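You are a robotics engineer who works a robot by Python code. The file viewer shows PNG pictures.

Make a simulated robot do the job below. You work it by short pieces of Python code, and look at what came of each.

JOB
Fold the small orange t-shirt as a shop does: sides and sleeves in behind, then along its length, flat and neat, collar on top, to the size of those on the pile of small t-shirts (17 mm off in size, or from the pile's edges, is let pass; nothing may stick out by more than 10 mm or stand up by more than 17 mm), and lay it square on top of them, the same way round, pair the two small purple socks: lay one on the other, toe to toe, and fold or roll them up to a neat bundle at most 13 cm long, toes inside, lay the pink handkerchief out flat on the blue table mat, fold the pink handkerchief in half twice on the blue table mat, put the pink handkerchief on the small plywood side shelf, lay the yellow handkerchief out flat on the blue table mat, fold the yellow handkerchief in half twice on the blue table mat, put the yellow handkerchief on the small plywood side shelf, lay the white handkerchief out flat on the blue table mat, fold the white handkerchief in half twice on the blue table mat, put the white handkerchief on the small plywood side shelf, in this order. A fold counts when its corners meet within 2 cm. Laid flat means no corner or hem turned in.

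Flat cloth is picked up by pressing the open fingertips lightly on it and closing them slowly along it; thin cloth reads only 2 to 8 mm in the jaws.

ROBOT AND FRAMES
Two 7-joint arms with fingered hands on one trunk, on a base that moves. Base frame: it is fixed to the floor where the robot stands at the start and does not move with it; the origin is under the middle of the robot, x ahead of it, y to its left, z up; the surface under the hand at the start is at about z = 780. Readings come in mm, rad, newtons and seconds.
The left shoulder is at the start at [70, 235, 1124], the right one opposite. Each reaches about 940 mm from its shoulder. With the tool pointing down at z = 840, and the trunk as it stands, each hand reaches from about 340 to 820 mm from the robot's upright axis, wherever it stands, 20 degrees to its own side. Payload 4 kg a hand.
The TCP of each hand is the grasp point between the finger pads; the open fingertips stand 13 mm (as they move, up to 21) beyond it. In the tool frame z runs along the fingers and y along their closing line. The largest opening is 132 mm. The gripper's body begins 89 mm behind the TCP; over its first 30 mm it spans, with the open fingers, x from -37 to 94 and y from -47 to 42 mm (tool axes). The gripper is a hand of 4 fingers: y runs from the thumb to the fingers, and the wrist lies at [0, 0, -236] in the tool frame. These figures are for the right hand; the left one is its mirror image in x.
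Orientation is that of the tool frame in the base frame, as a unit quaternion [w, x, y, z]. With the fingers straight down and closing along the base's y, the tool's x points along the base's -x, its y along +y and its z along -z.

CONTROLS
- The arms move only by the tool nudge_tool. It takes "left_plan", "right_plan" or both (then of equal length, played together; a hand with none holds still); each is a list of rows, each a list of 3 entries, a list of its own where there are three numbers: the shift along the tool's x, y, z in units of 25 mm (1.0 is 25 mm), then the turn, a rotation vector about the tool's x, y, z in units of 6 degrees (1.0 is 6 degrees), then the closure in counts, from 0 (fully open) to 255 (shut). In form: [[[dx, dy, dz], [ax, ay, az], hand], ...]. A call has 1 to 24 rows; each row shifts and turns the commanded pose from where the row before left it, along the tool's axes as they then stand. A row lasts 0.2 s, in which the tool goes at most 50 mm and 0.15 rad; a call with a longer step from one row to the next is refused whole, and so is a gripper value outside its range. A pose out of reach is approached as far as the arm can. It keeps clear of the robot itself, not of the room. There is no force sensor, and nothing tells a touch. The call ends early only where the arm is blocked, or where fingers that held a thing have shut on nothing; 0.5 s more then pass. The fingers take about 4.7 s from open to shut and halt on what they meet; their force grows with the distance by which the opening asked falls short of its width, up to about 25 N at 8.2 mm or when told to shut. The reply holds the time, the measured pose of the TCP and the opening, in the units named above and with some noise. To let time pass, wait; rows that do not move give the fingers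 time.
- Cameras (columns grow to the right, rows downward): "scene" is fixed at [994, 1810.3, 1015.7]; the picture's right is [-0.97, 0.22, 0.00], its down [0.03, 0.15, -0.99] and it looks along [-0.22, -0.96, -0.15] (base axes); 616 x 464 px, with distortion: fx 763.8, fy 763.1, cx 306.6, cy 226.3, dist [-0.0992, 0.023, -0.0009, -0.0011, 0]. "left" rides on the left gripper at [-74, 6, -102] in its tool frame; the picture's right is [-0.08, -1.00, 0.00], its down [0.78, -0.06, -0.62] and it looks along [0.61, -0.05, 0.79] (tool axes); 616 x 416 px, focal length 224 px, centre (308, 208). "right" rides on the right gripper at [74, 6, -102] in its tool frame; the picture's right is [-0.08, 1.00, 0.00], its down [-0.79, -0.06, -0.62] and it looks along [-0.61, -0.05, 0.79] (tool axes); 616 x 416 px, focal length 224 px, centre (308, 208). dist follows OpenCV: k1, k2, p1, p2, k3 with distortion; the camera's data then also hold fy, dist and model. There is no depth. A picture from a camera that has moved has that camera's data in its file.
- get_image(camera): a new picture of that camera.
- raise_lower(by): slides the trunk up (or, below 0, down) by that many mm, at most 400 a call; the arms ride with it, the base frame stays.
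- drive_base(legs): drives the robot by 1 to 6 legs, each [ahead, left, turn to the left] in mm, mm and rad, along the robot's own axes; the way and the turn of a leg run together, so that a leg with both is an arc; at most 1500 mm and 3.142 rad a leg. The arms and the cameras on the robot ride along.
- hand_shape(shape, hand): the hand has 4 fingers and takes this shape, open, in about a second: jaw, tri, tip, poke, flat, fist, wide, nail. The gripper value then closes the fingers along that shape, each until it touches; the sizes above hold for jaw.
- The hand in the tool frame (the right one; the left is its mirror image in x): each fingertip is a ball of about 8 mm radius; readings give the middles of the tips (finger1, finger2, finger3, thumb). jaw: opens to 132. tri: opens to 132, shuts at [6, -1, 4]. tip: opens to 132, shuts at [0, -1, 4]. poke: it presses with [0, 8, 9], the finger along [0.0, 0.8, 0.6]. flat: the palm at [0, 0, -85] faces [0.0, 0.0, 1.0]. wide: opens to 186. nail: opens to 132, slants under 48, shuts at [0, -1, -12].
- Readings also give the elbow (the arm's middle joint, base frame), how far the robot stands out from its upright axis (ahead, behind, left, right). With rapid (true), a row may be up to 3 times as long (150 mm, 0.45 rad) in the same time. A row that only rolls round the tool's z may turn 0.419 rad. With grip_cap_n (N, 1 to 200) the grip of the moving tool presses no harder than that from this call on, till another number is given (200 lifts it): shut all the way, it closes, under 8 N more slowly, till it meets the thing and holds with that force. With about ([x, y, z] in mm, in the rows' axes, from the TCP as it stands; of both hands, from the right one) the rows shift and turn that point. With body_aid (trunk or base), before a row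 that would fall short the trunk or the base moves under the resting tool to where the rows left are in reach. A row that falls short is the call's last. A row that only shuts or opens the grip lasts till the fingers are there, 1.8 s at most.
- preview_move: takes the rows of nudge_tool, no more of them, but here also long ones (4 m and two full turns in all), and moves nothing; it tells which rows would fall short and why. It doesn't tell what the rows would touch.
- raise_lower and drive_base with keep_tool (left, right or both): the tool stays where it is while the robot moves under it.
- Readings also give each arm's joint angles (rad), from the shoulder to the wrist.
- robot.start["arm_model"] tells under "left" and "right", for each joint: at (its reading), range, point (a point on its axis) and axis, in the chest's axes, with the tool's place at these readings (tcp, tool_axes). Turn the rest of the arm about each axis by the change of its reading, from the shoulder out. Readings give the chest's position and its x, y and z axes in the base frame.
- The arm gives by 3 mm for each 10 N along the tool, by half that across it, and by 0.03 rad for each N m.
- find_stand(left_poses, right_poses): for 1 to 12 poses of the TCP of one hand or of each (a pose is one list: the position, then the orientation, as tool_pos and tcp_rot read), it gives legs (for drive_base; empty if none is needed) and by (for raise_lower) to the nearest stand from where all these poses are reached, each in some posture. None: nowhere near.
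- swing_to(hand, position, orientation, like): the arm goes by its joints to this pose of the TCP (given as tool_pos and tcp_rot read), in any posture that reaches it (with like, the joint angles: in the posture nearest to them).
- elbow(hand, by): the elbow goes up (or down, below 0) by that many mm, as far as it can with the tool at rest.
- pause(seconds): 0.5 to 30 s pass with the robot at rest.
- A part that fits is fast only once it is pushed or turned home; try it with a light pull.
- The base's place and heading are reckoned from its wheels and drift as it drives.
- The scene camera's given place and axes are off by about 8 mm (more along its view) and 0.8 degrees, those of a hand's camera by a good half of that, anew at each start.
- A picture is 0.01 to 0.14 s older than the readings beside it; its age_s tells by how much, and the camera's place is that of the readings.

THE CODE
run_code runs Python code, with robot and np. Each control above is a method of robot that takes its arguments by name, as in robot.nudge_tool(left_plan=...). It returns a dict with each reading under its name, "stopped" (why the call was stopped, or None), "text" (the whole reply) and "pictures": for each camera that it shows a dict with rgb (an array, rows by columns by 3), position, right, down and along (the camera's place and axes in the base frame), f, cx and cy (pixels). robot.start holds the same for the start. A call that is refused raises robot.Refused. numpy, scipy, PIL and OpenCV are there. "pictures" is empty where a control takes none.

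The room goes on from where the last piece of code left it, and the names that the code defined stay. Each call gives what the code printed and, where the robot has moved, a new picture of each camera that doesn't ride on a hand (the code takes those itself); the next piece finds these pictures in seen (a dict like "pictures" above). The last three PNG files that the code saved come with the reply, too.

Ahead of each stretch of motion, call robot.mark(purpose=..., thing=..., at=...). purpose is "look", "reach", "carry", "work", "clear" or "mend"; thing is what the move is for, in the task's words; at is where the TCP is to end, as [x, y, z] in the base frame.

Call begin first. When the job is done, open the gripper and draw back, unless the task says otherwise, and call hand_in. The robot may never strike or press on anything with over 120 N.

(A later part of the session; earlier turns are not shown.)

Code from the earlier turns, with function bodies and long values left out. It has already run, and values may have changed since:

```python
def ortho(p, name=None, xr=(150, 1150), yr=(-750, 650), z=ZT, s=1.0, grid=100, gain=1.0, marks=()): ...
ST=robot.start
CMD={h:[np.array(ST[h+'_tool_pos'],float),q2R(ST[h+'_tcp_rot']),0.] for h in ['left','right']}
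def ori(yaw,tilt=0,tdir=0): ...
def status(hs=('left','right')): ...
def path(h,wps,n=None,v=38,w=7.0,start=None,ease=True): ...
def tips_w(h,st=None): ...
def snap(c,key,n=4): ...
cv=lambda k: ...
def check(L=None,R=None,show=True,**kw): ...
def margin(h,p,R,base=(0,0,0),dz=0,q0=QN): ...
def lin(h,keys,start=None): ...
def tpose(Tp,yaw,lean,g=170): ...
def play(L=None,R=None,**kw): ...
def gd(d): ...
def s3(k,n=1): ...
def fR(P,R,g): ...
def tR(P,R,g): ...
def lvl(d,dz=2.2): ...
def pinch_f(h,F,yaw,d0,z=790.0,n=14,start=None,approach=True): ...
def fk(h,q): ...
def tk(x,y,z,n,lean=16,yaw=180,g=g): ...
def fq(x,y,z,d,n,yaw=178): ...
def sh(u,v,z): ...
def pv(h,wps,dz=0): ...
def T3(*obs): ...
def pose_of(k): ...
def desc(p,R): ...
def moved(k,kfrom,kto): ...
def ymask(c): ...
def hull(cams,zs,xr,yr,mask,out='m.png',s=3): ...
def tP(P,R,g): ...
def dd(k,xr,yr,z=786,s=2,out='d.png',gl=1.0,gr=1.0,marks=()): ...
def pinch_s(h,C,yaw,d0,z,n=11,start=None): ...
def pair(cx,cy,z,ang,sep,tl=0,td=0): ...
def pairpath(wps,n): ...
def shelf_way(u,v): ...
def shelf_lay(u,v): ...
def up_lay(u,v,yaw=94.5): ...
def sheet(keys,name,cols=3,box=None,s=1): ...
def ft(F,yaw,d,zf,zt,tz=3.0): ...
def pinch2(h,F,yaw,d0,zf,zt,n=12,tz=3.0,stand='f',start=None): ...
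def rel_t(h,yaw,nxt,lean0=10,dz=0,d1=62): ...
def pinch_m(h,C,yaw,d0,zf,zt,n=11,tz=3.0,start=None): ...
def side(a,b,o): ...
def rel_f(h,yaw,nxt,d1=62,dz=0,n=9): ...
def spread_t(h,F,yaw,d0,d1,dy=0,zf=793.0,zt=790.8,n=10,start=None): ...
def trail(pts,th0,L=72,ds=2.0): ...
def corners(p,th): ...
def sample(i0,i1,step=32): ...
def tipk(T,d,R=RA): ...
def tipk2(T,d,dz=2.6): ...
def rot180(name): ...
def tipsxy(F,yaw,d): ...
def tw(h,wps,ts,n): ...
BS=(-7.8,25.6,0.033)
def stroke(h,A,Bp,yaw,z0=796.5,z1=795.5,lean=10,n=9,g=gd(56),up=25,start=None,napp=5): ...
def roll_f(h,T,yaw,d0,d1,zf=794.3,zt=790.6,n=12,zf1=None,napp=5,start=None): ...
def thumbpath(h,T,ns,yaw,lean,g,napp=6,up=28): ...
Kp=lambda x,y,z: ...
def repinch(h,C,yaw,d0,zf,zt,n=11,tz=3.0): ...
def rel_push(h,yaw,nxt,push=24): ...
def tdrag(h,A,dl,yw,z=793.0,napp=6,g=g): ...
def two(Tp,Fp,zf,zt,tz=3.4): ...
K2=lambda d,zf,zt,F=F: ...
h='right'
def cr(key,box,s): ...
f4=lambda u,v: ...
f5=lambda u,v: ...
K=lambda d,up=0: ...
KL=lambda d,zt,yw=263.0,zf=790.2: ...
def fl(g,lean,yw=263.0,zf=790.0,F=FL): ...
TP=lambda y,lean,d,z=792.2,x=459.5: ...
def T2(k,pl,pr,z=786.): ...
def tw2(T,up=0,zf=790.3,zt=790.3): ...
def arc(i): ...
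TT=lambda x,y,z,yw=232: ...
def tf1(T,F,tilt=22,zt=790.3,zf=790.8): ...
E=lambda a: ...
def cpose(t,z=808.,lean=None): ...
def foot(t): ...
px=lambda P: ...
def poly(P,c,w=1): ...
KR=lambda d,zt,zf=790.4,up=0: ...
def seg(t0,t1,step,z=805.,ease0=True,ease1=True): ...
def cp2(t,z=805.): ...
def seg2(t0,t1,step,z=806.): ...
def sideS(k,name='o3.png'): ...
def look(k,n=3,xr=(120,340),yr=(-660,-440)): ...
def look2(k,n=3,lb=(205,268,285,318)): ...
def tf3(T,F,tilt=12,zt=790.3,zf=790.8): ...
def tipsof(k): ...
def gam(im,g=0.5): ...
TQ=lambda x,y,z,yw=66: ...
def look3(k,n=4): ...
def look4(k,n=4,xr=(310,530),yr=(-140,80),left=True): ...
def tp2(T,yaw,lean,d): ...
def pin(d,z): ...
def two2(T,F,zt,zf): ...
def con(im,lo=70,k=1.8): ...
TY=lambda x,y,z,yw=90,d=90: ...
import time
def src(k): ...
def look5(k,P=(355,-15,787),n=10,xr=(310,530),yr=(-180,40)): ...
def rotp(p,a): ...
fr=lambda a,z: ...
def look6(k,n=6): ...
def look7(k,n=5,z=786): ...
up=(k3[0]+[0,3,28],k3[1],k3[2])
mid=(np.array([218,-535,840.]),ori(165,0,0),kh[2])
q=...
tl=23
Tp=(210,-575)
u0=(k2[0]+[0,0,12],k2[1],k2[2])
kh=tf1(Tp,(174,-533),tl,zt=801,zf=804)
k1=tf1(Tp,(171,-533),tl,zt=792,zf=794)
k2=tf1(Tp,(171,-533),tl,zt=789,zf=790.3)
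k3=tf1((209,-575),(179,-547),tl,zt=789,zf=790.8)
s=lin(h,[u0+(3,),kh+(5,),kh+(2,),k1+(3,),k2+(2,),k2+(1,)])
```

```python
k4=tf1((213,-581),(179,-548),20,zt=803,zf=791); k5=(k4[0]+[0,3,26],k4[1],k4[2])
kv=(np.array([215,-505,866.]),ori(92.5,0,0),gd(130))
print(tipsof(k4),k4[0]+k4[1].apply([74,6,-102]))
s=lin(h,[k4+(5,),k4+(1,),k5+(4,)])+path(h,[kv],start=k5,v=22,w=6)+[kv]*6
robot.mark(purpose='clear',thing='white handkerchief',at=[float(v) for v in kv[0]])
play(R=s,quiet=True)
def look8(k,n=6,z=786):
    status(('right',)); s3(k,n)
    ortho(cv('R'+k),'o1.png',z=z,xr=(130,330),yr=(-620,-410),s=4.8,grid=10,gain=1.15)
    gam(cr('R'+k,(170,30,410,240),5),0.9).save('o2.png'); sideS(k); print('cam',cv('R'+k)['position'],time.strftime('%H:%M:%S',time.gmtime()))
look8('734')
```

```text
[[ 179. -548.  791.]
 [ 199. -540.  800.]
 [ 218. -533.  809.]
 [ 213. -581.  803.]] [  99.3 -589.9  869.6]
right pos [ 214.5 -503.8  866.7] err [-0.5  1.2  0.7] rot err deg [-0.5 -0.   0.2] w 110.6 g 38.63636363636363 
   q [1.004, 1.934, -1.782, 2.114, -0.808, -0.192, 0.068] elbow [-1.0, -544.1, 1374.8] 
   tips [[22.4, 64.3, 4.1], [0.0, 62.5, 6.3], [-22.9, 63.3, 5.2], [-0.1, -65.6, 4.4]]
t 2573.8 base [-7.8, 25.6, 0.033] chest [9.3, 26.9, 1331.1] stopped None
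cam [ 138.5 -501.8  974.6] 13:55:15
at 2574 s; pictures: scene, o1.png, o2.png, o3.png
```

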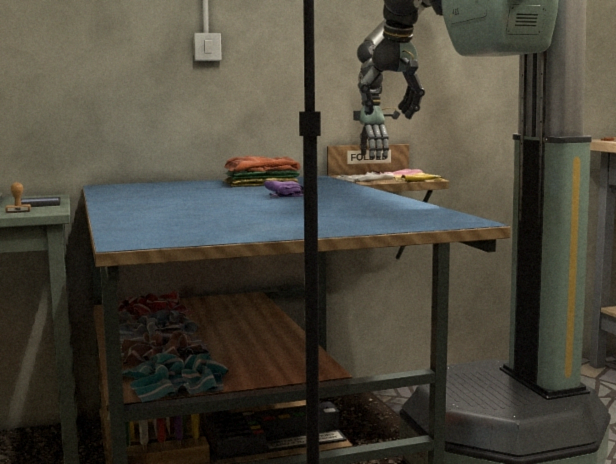

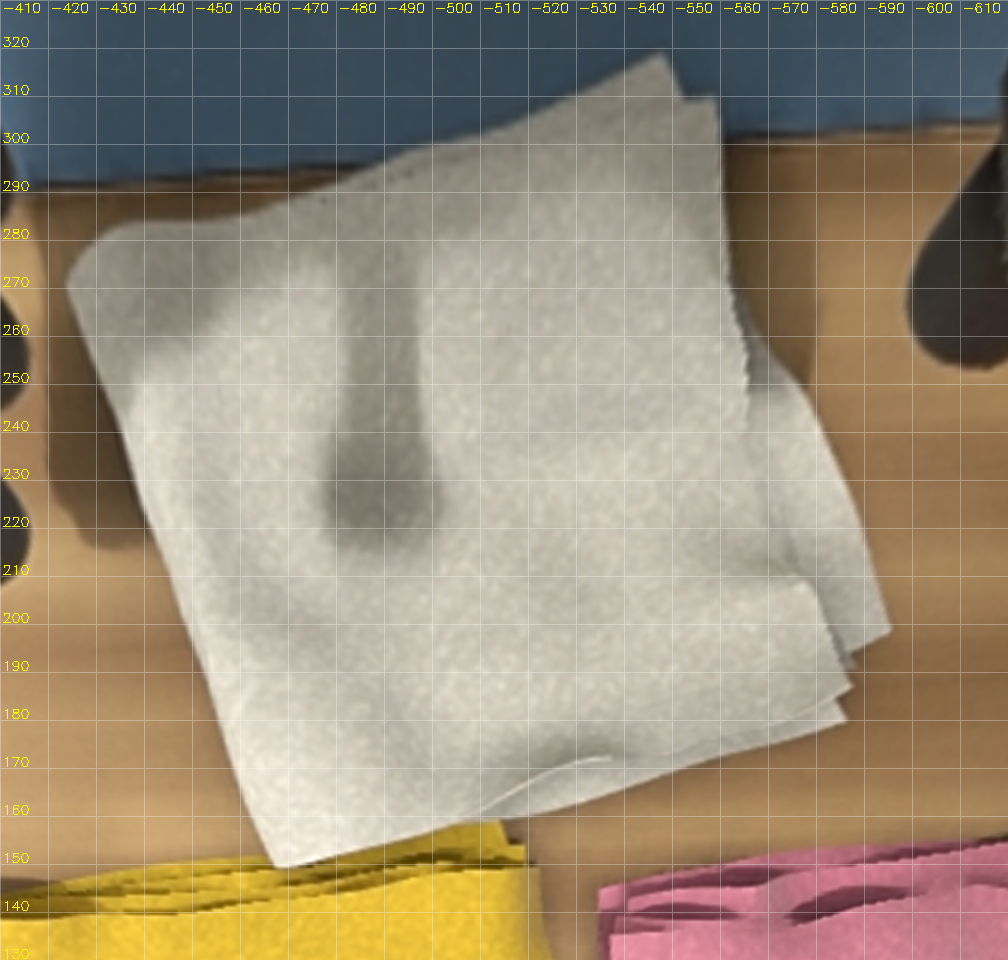

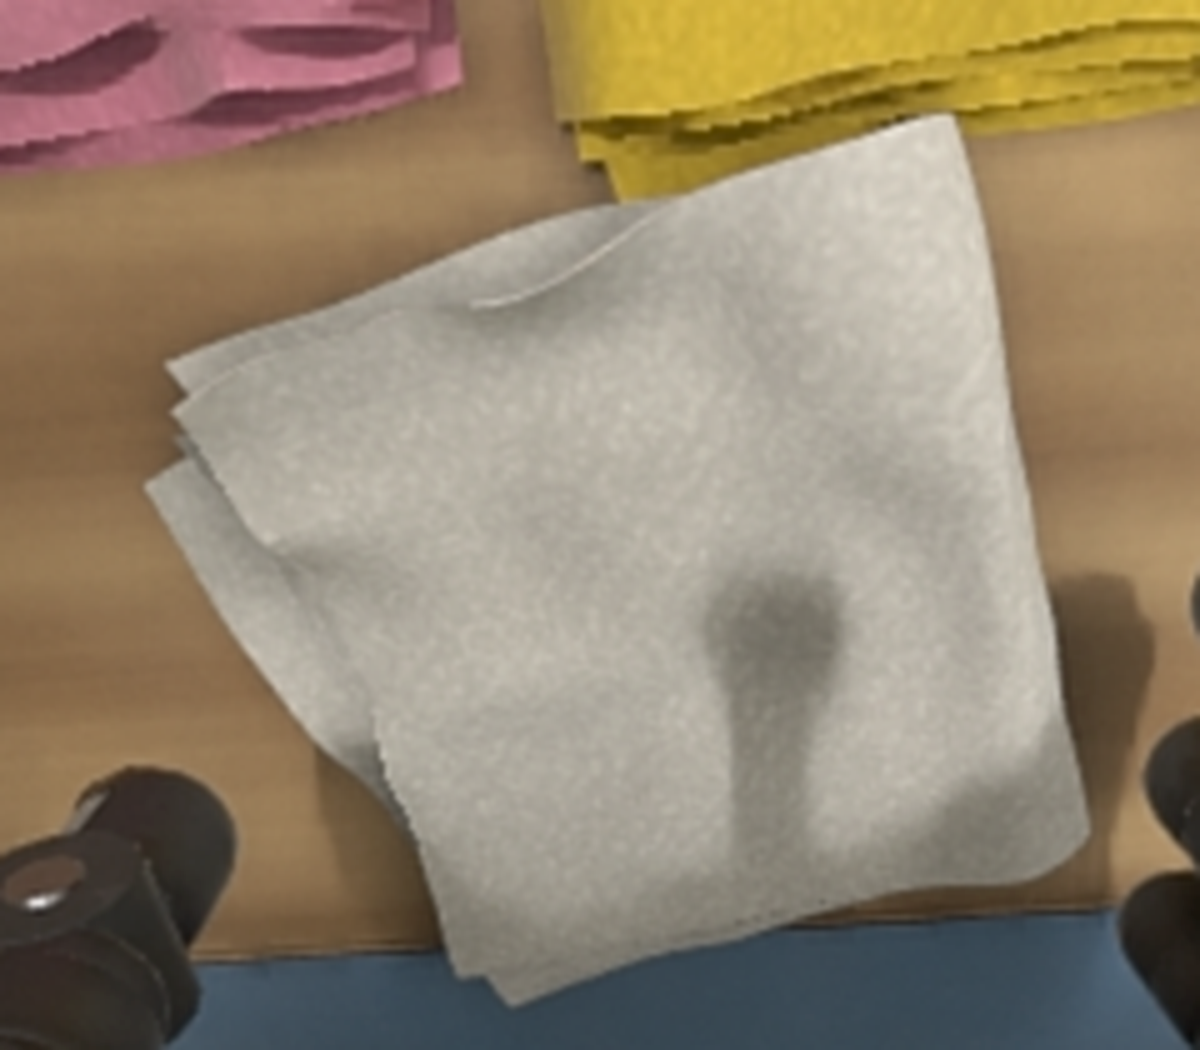

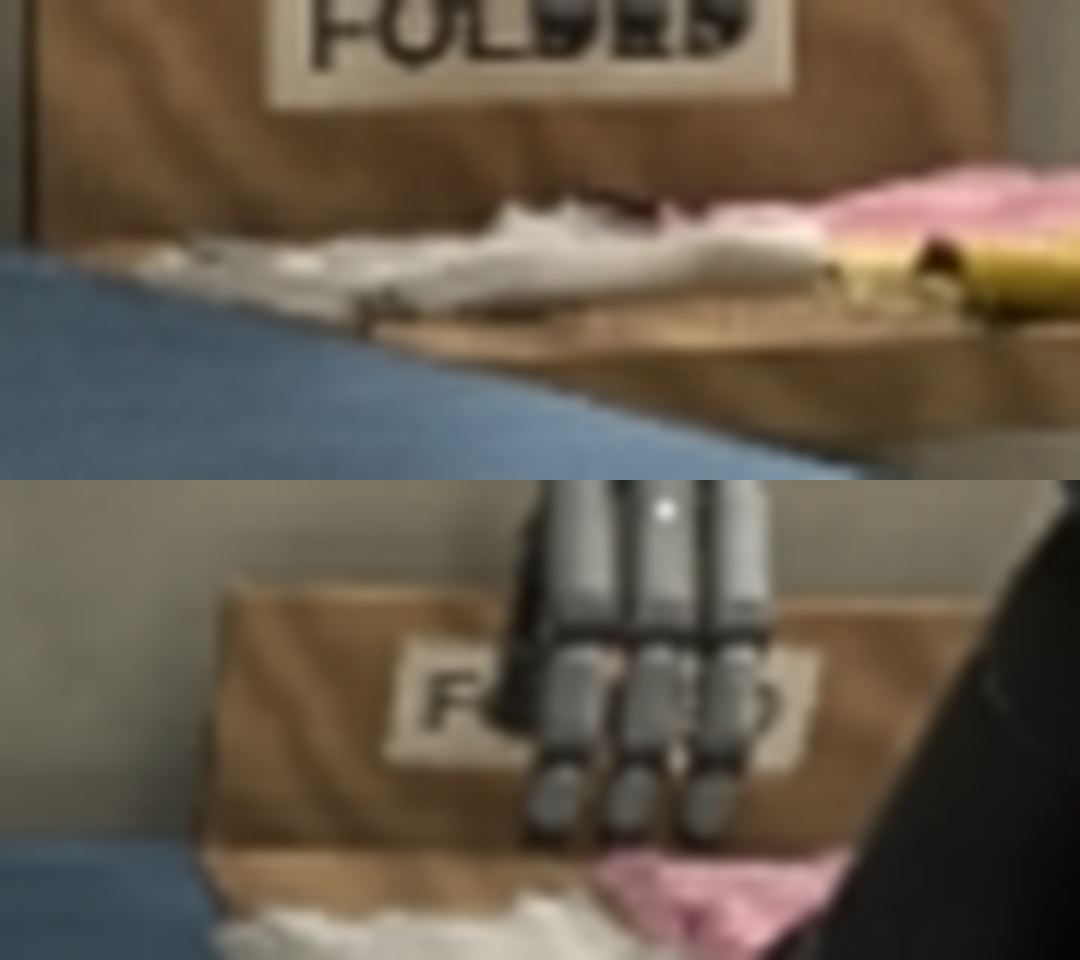

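```python
yw=17; T=np.array([265,-501.5,792.5])
ka=tpose(T+[0,0,24],yw,-2,gd(58))
s=path(h,[ka],v=26,w=7)+[ka]*3+lin(h,[tpose(T,yw,-1.5,gd(58))+(4,),tpose(T,yw,-2.2,gd(48))+(3,),tpose(T,yw,-3.5,gd(36))+(4,),tpose(T+[0,0,1],yw,-4,gd(24))+(4,),tpose(T+[0,0,2],yw,-3,255)+(3,)],start=ka); s+=[s[-1]]*3
ortho(cv('R734'),'o3.png',z=800,xr=(280,560),yr=(-660,-360),s=3,grid=20,gain=1.4)
if check(R=s[1::2]):
    robot.mark(purpose='mend',thing='white handkerchief',at=[float(v) for v in s[-1][0]])
    play(R=s,quiet=True)
def look9(k,n=4,z=786,xr=(130,460),yr=(-640,-390)):
    status(('right',)); print(tips_w(h)); snap('right','R'+k,n)
    ortho(cv('R'+k),'o1.png',z=z,xr=xr,yr=yr,s=1000/max(xr[1]-xr[0],yr[1]-yr[0]),grid=20,gain=1.2)
    gam(cr('R'+k,(100,0,520,300),3),0.9).save('o2.png'); print('cam',cv('R'+k)['position'],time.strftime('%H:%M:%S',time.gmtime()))
look9('735')
```

```text
every row is in reach
right pos [ 273.9 -497.7  798. ] err [-0.6  0.9  0.2] rot err deg [-0.2 -0.1  0.1] w 0.0 g 255.0 
   q [0.956, 1.623, -1.777, 1.876, -0.808, -0.202, 1.482] elbow [90.0, -553.9, 1316.9] 
   tips [[22.3, 2.4, 3.6], [0.1, 10.6, 6.3], [-22.9, 4.2, 2.6], [-0.3, -5.0, 1.1]]
t 2582.7 base [-7.7, 25.6, 0.033] chest [9.8, 27.0, 1331.1] stopped None
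[[ 269.5 -475.7  794.2]
 [ 283.7 -494.6  791.2]
 [ 284.5 -518.4  795.3]
 [ 269.2 -499.5  797.2]]
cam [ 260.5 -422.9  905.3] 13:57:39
at 2583 s; pictures: scene, o3.png, o1.png, o2.png
```

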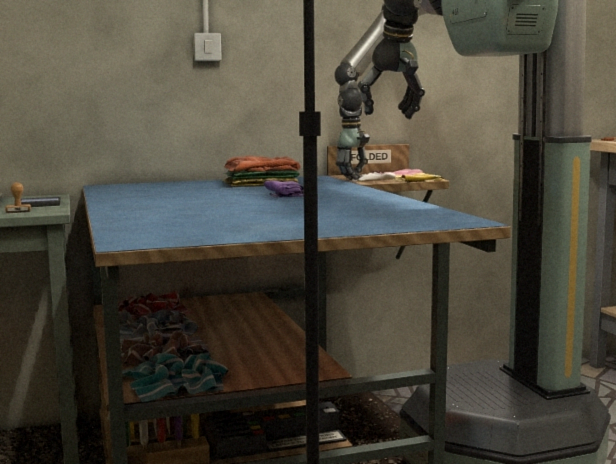

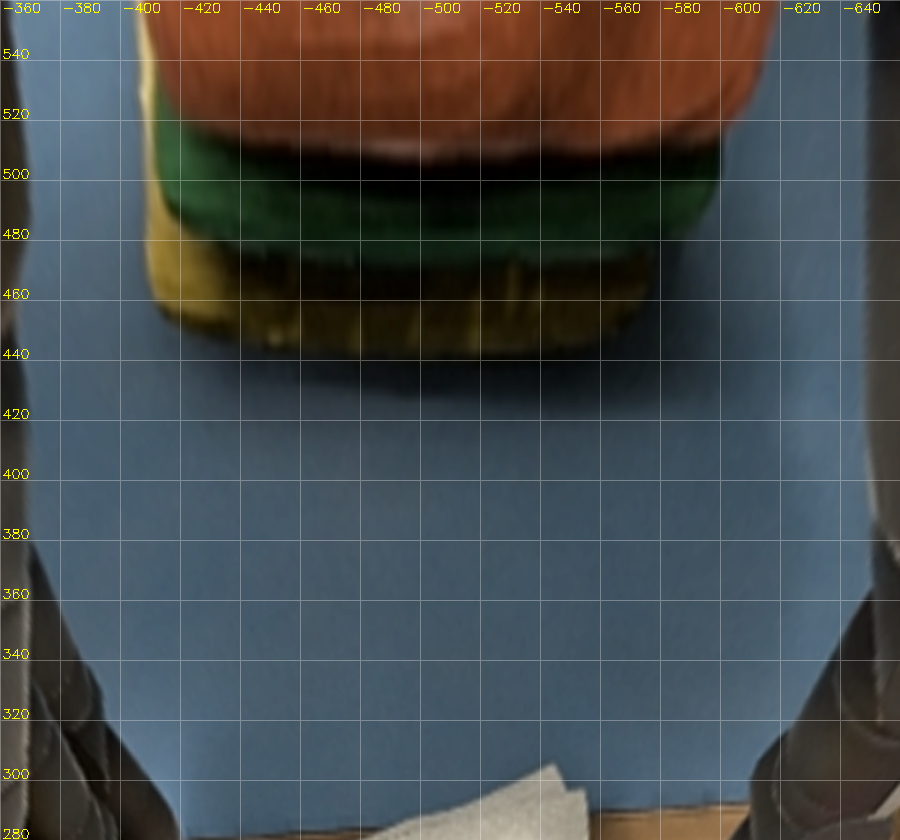

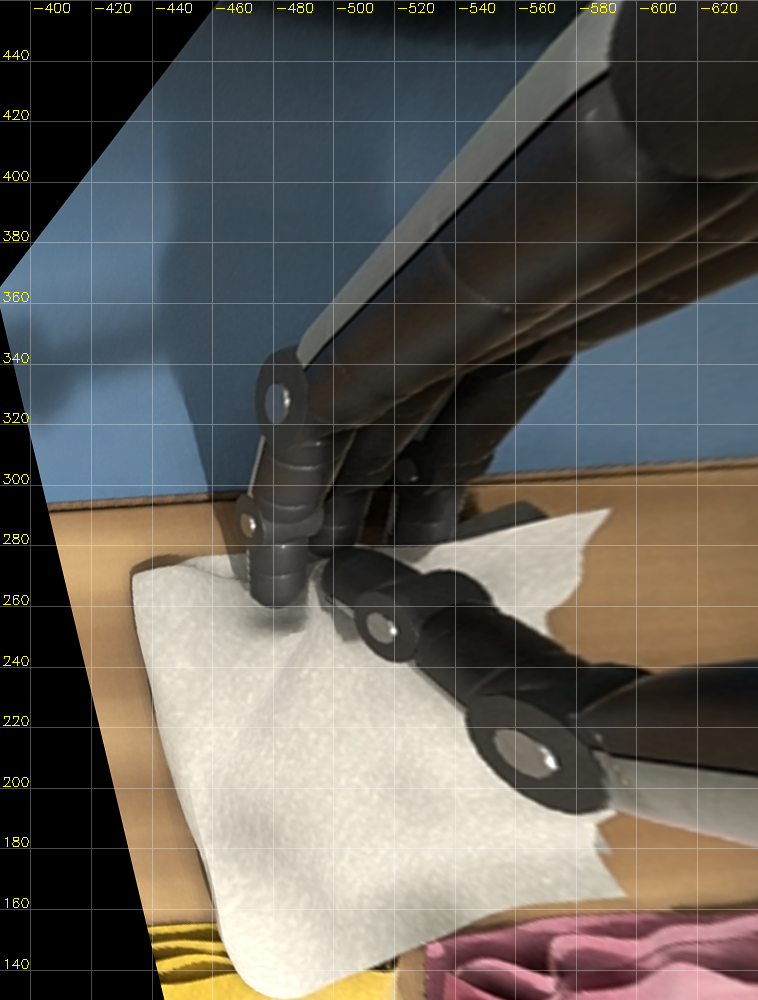

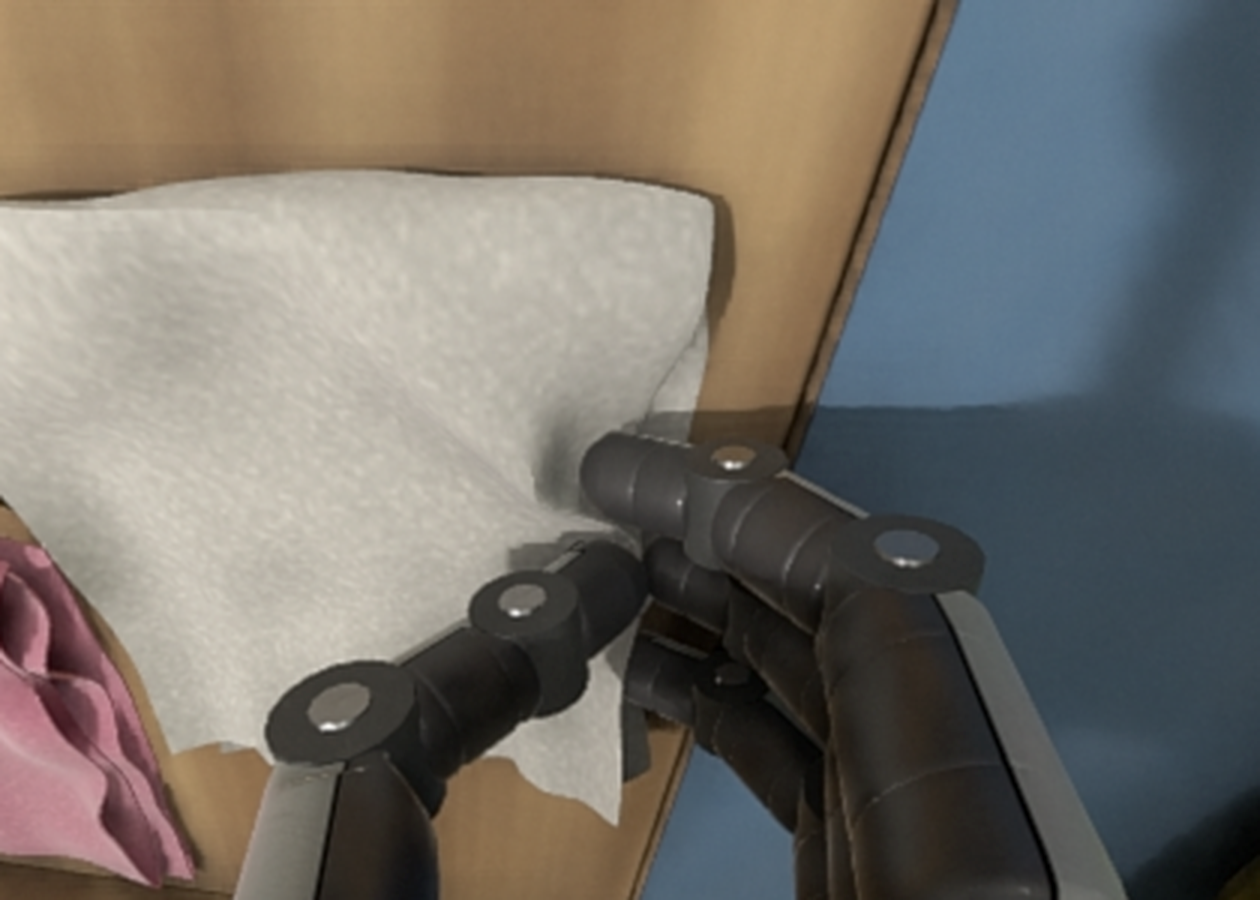

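```python
T=np.array([267,-500.5,797.])
k1=tpose(T+[0,0,1],yw,3,gd(40)); k2=tpose(T+[0,0,30],yw,2,gd(60))
kv=(np.array([215,-510,866.]),ori(85,0,0),gd(130))
s=lin(h,[k1+(5,),k2+(4,)])+path(h,[kv],start=k2,v=24,w=7)+[kv]*4
robot.mark(purpose='clear',thing='white handkerchief',at=[float(v) for v in kv[0]])
play(R=s,quiet=True)
look8('736')
```

```text
right pos [ 214.2 -508.4  865.7] err [-0.8  1.6 -0.3] rot err deg [-0.5 -0.2  0.1] w 110.9 g 38.63636363636363 
   q [0.998, 1.936, -1.784, 2.101, -0.799, -0.185, 0.19] elbow [-0.9, -544.0, 1376.1] 
   tips [[23.1, 63.6, 6.2], [0.1, 64.6, 5.8], [-22.1, 64.5, 6.1], [-0.3, -65.5, 2.2]]
t 2588.2 base [-7.8, 25.6, 0.033] chest [9.2, 26.9, 1331.0] stopped None
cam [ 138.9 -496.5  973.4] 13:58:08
at 2588 s; pictures: scene, o1.png, o2.png, o3.png
```

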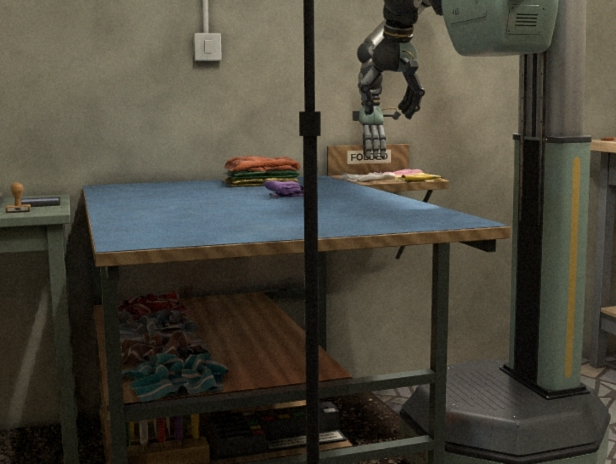

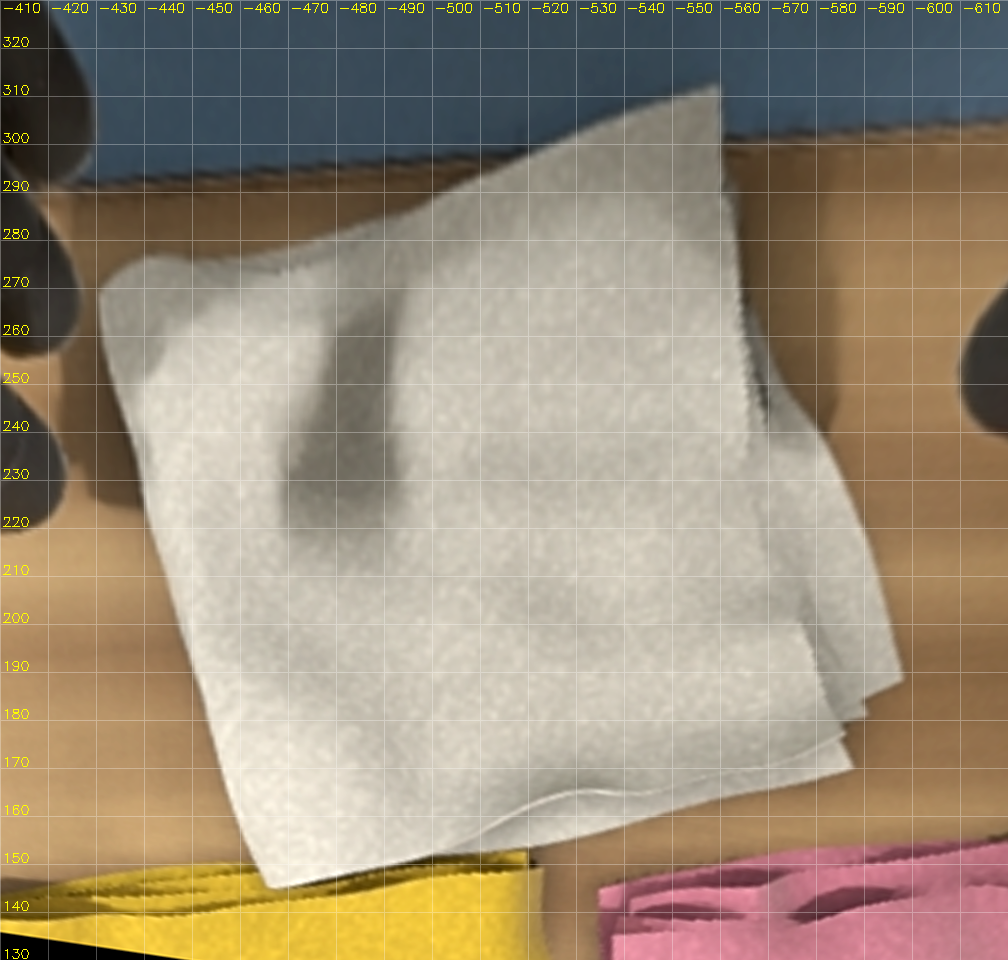

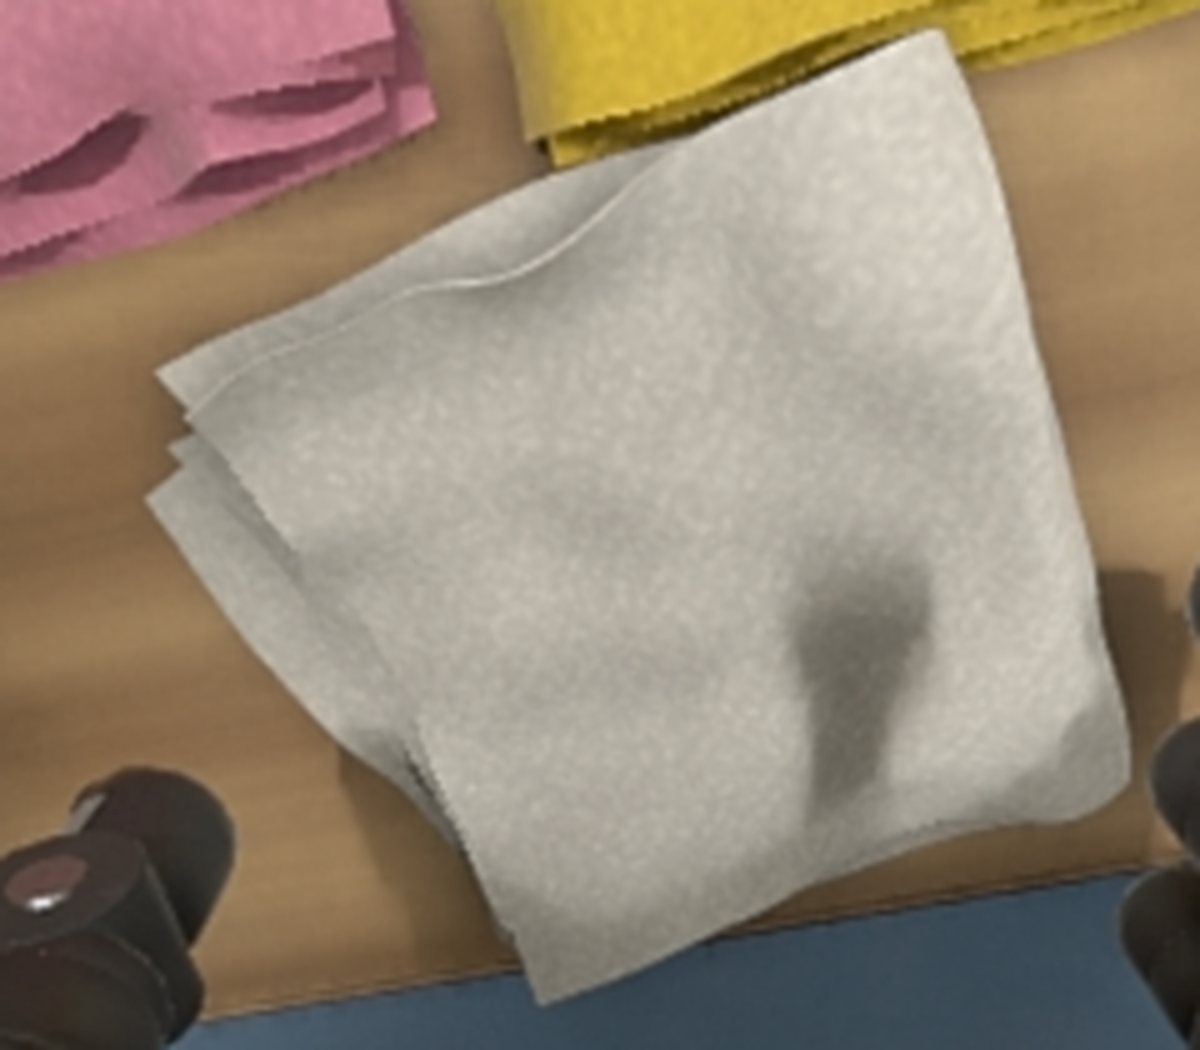

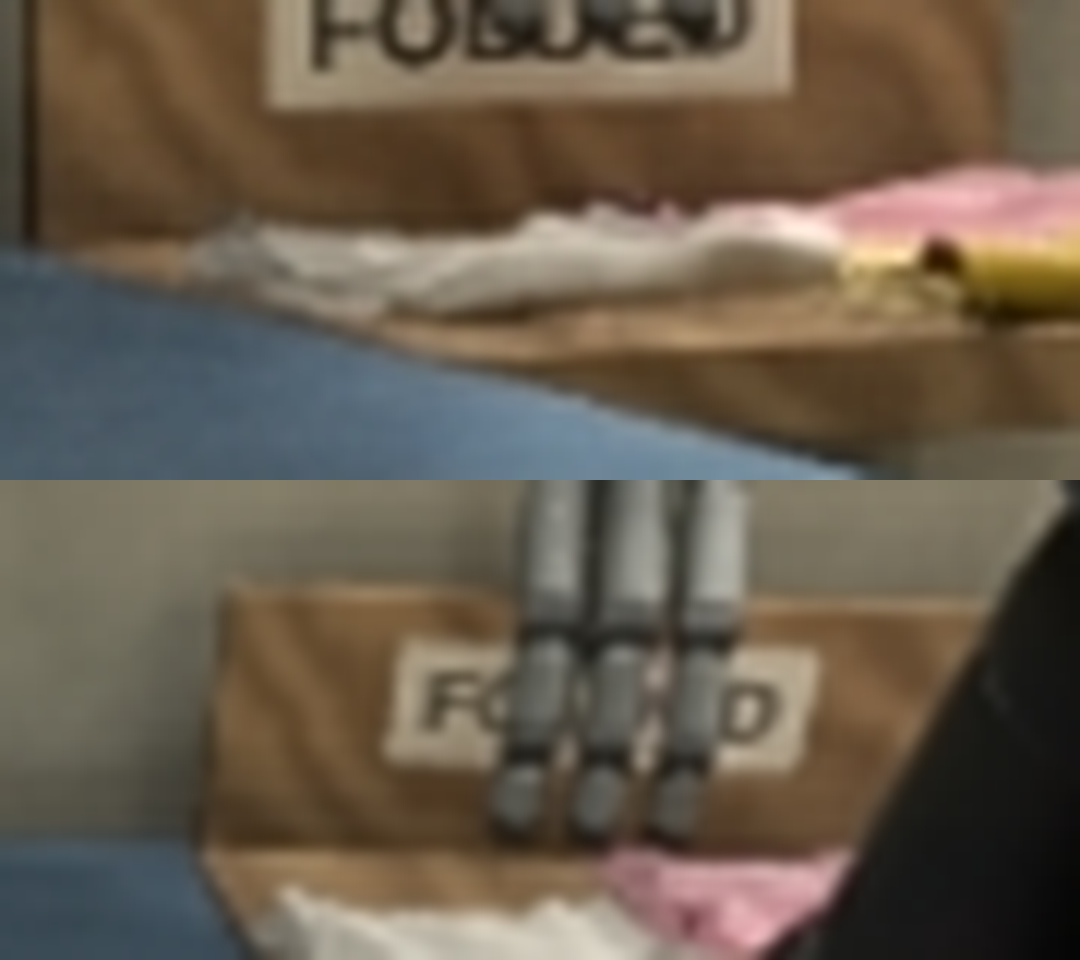

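```python
yw=106; T=np.array([212,-481,793.5])
ka=tpose(T+[0,0,24],yw,0,gd(58))
s=path(h,[ka],v=26,w=7)+[ka]*6+lin(h,[tpose(T,yw,-0.5,gd(58))+(4,),tpose(T,yw,-0.8,gd(48))+(3,),tpose(T,yw,-1,gd(36))+(4,),tpose(T+[0,0,0.5],yw,-1,gd(24))+(4,),tpose(T+[0,0,1.5],yw,-1,255)+(3,)],start=ka); s+=[s[-1]]*3
robot.mark(purpose='mend',thing='white handkerchief',at=[float(v) for v in s[-1][0]])
play(R=s,quiet=True)
look9('737',xr=(120,330),yr=(-630,-420))
```

```text
right pos [ 208.6 -471.6  798. ] err [-0.7  0.  -0.6] rot err deg [-0.4  0.1  0.3] w 4.2 g 255.0 
   q [0.874, 1.749, -1.895, 2.065, -0.574, -0.332, -0.124] elbow [52.1, -554.0, 1343.2] 
   tips [[23.6, 5.4, 3.0], [-0.1, 9.6, 5.3], [-23.5, 4.6, 2.8], [0.3, -6.5, 0.1]]
t 2596.6 base [-7.8, 25.6, 0.033] chest [9.3, 27.1, 1331.0] stopped None
[[ 184.4 -473.1  795. ]
 [ 206.  -462.5  792.5]
 [ 229.9 -460.6  795. ]
 [ 210.1 -477.9  798.1]]
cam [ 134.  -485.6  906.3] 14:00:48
at 2597 s; pictures: scene, o1.png, o2.png
```

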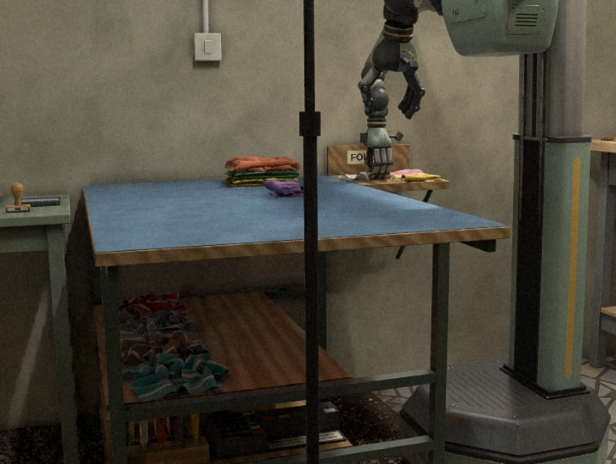

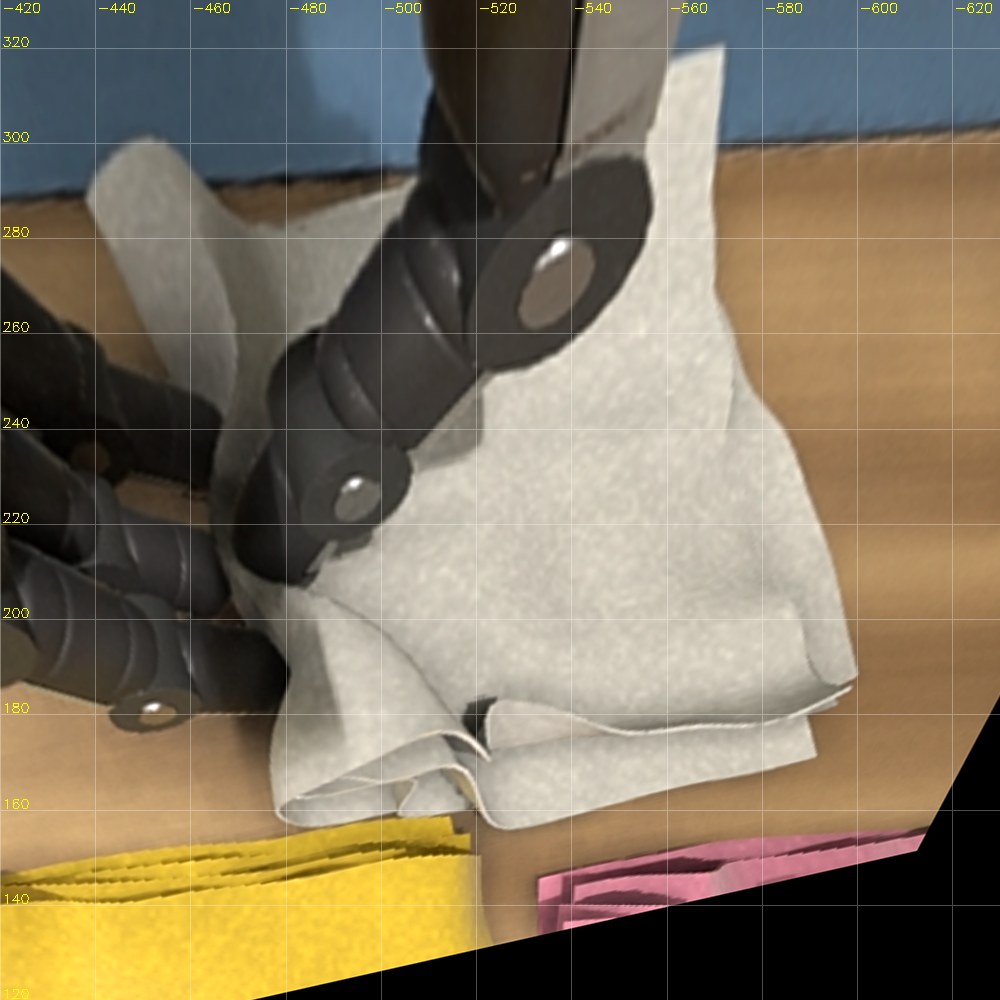

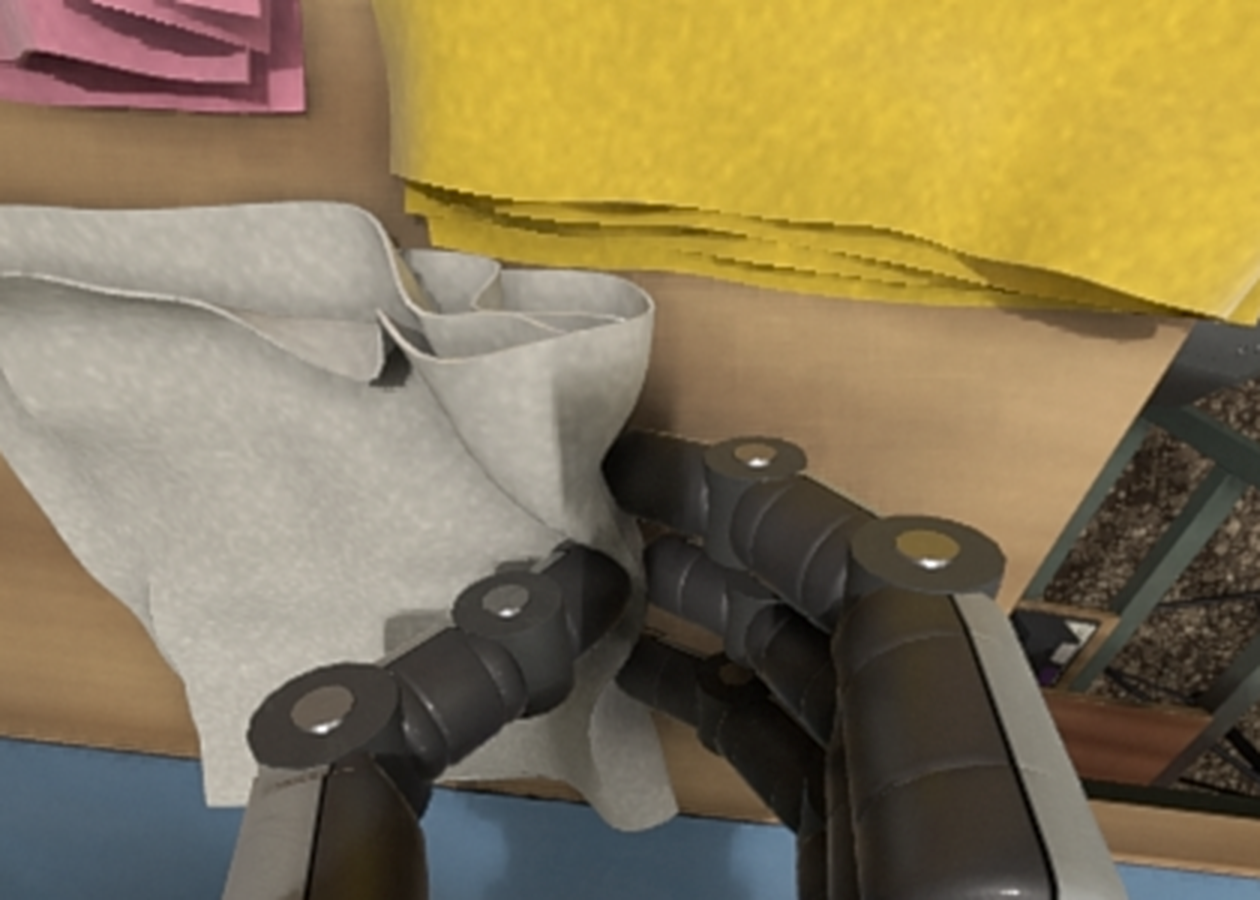

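```python
P=CMD[h][0].copy(); R0=CMD[h][1]; Rs=ori(82,0,0)
s=path(h,[(P+[4,-12,45],R0,255),(P+[12,-40,98],ori(106,0,0),255),(np.array([235,-545,942.]),ori(103,0,0),255),(np.array([290,-582,944.]),ori(90,0,0),255),(np.array([319,-590,932.]),Rs,255)],v=18,w=5)
s+=[s[-1]]*3
s2=path(h,[(np.array([320,-582,913.]),Rs,255),(np.array([327,-532,864.]),Rs,255),(np.array([334,-482,825.]),ori(82,5,262),255),(np.array([338,-453,804.]),ori(82,6,262),255)],v=18,start=s[-1])
robot.mark(purpose='mend',thing='white handkerchief',at=[float(v) for v in s2[-1][0]])
play(R=s,quiet=True); status(('right',)); snap('scene','S738a',3); cr('S738a',(290,110,420,200),8).save('o3.png')
if ST['stopped'] is None: play(R=s2+[s2[-1]],quiet=True)
look9('738',xr=(200,440),yr=(-630,-400))
```

```text
right pos [ 317.8 -587.9  933.3] err [-1.2  2.1  1.3] rot err deg [-0.5 -0.1  0.1] w 1.0 g 255 
   q [1.049, 1.799, -1.447, 1.77, -1.155, 0.03, 0.157] elbow [43.0, -552.7, 1359.0] 
   tips [[23.4, 4.2, 3.1], [-0.2, 11.1, 6.1], [-23.4, 1.5, 2.9], [-0.5, -5.7, 1.3]]
t 2601.7 base [-7.7, 25.6, 0.033] chest [9.6, 26.5, 1332.2] stopped None
right pos [ 337.1 -452.   804.2] err [-0.9  1.   0.2] rot err deg [-0.4 -0.   0.5] w 1.0 g 255 
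   q [0.88, 1.459, -1.569, 1.911, -0.979, -0.384, 0.539] elbow [136.9, -545.9, 1287.0] 
   tips [[23.6, 2.8, 4.3], [-0.2, 11.1, 6.1], [-22.1, 0.9, 1.3], [-0.5, -7.8, 2.1]]
t 2605.5 base [-7.8, 25.6, 0.033] chest [10.3, 27.0, 1332.4] stopped None
[[ 314.  -446.7  799.6]
 [ 338.7 -441.8  796.9]
 [ 359.1 -454.1  802.8]
 [ 336.6 -460.   803. ]]
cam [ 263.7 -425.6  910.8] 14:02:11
at 2606 s; pictures: scene, o3.png, o1.png, o2.png
```

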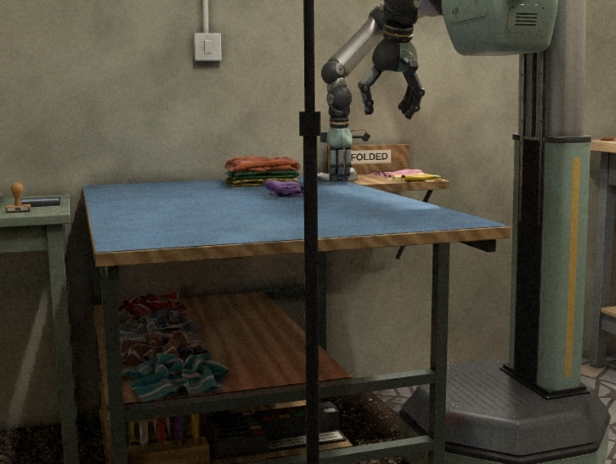

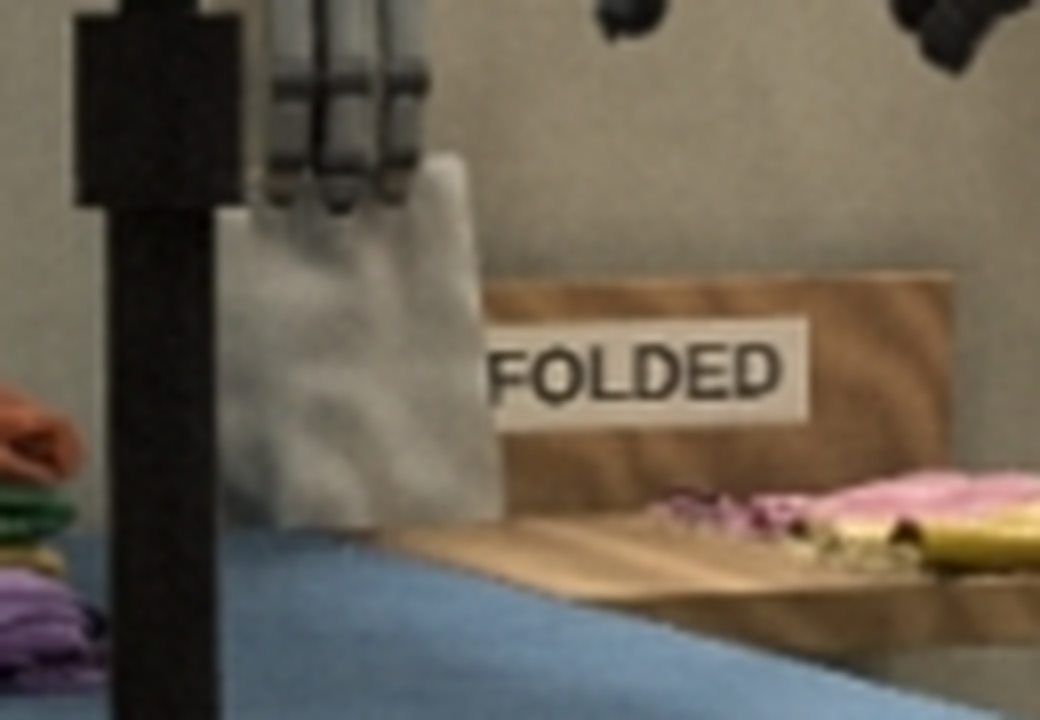

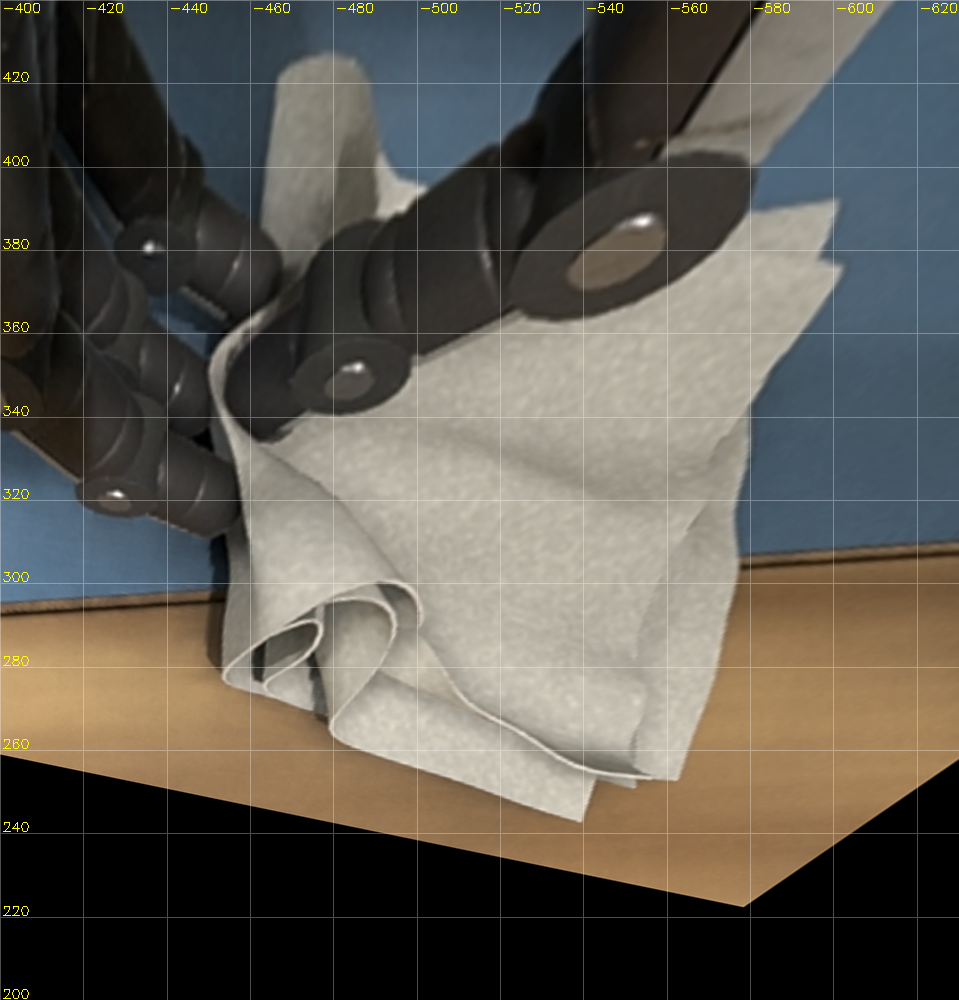

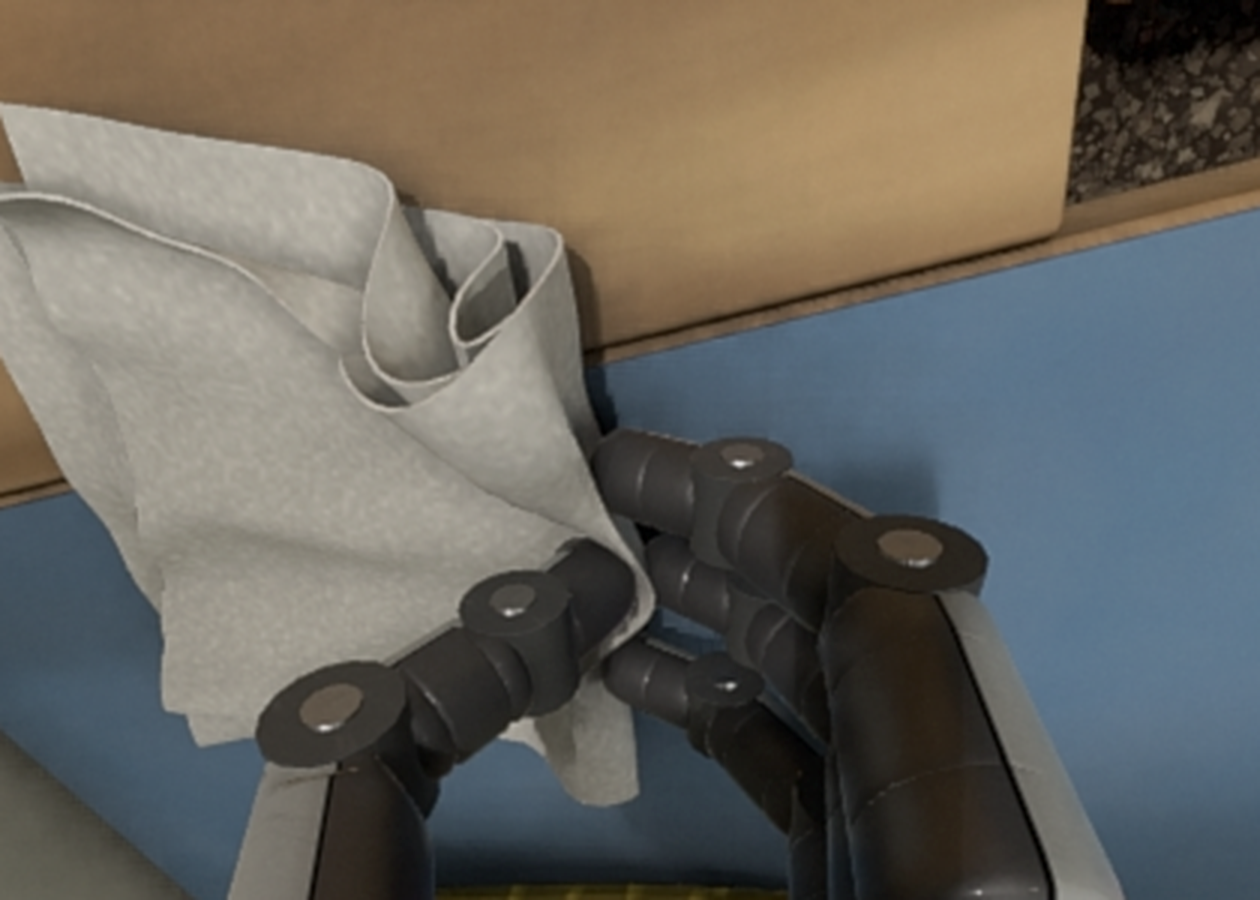

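```python
yw=82; T=np.array([337,-459.,790.5])
k0=tpose(T+[0,0,2],yw,6,255); k1=tpose(T,yw,8,gd(40)); k2=tpose(T,yw,8,gd(66)); k3=tpose(T+[0,0,40],yw,5,gd(80))
kv=(np.array([305,-500,866.]),ori(85,0,0),gd(130))
robot.mark(purpose='clear',thing='white handkerchief',at=[float(v) for v in kv[0]])
play(R=lin(h,[k0+(4,),k1+(4,),k2+(5,),k2+(3,)]),quiet=True); print(tips_w(h)); snap('right','R739a',2)
ortho(cv('R739a'),'o3.png',z=786,xr=(200,440),yr=(-630,-400),s=4,grid=20,gain=1.2)
play(R=lin(h,[k3+(4,)])+path(h,[kv],start=k3,v=24)+[kv]*4,quiet=True)
look9('739',xr=(200,440),yr=(-630,-400))
```

```text
[[ 323.6 -388.2  801.1]
 [ 345.6 -391.1  801.7]
 [ 369.1 -395.2  801.9]
 [ 336.5 -462.   794.1]]
right pos [ 303.8 -498.7  866.6] err [-1.2  1.3  0.6] rot err deg [-0.3 -0.1  0.3] w 112.3 g 38.63636363636363 
   q [0.972, 1.726, -1.583, 1.976, -0.963, -0.15, 0.318] elbow [64.1, -553.9, 1343.2] 
   tips [[24.3, 63.7, 5.3], [0.6, 64.5, 6.7], [-22.8, 64.0, 5.9], [0.3, -66.1, 4.5]]
t 2612.2 base [-7.8, 25.6, 0.033] chest [9.7, 26.8, 1331.5] stopped None
[[ 284.8 -433.3  860.9]
 [ 308.5 -434.4  859.5]
 [ 331.8 -436.8  860.4]
 [ 298.1 -564.6  862.5]]
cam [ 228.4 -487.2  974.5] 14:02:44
at 2612 s; pictures: scene, o3.png, o1.png, o2.png
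```

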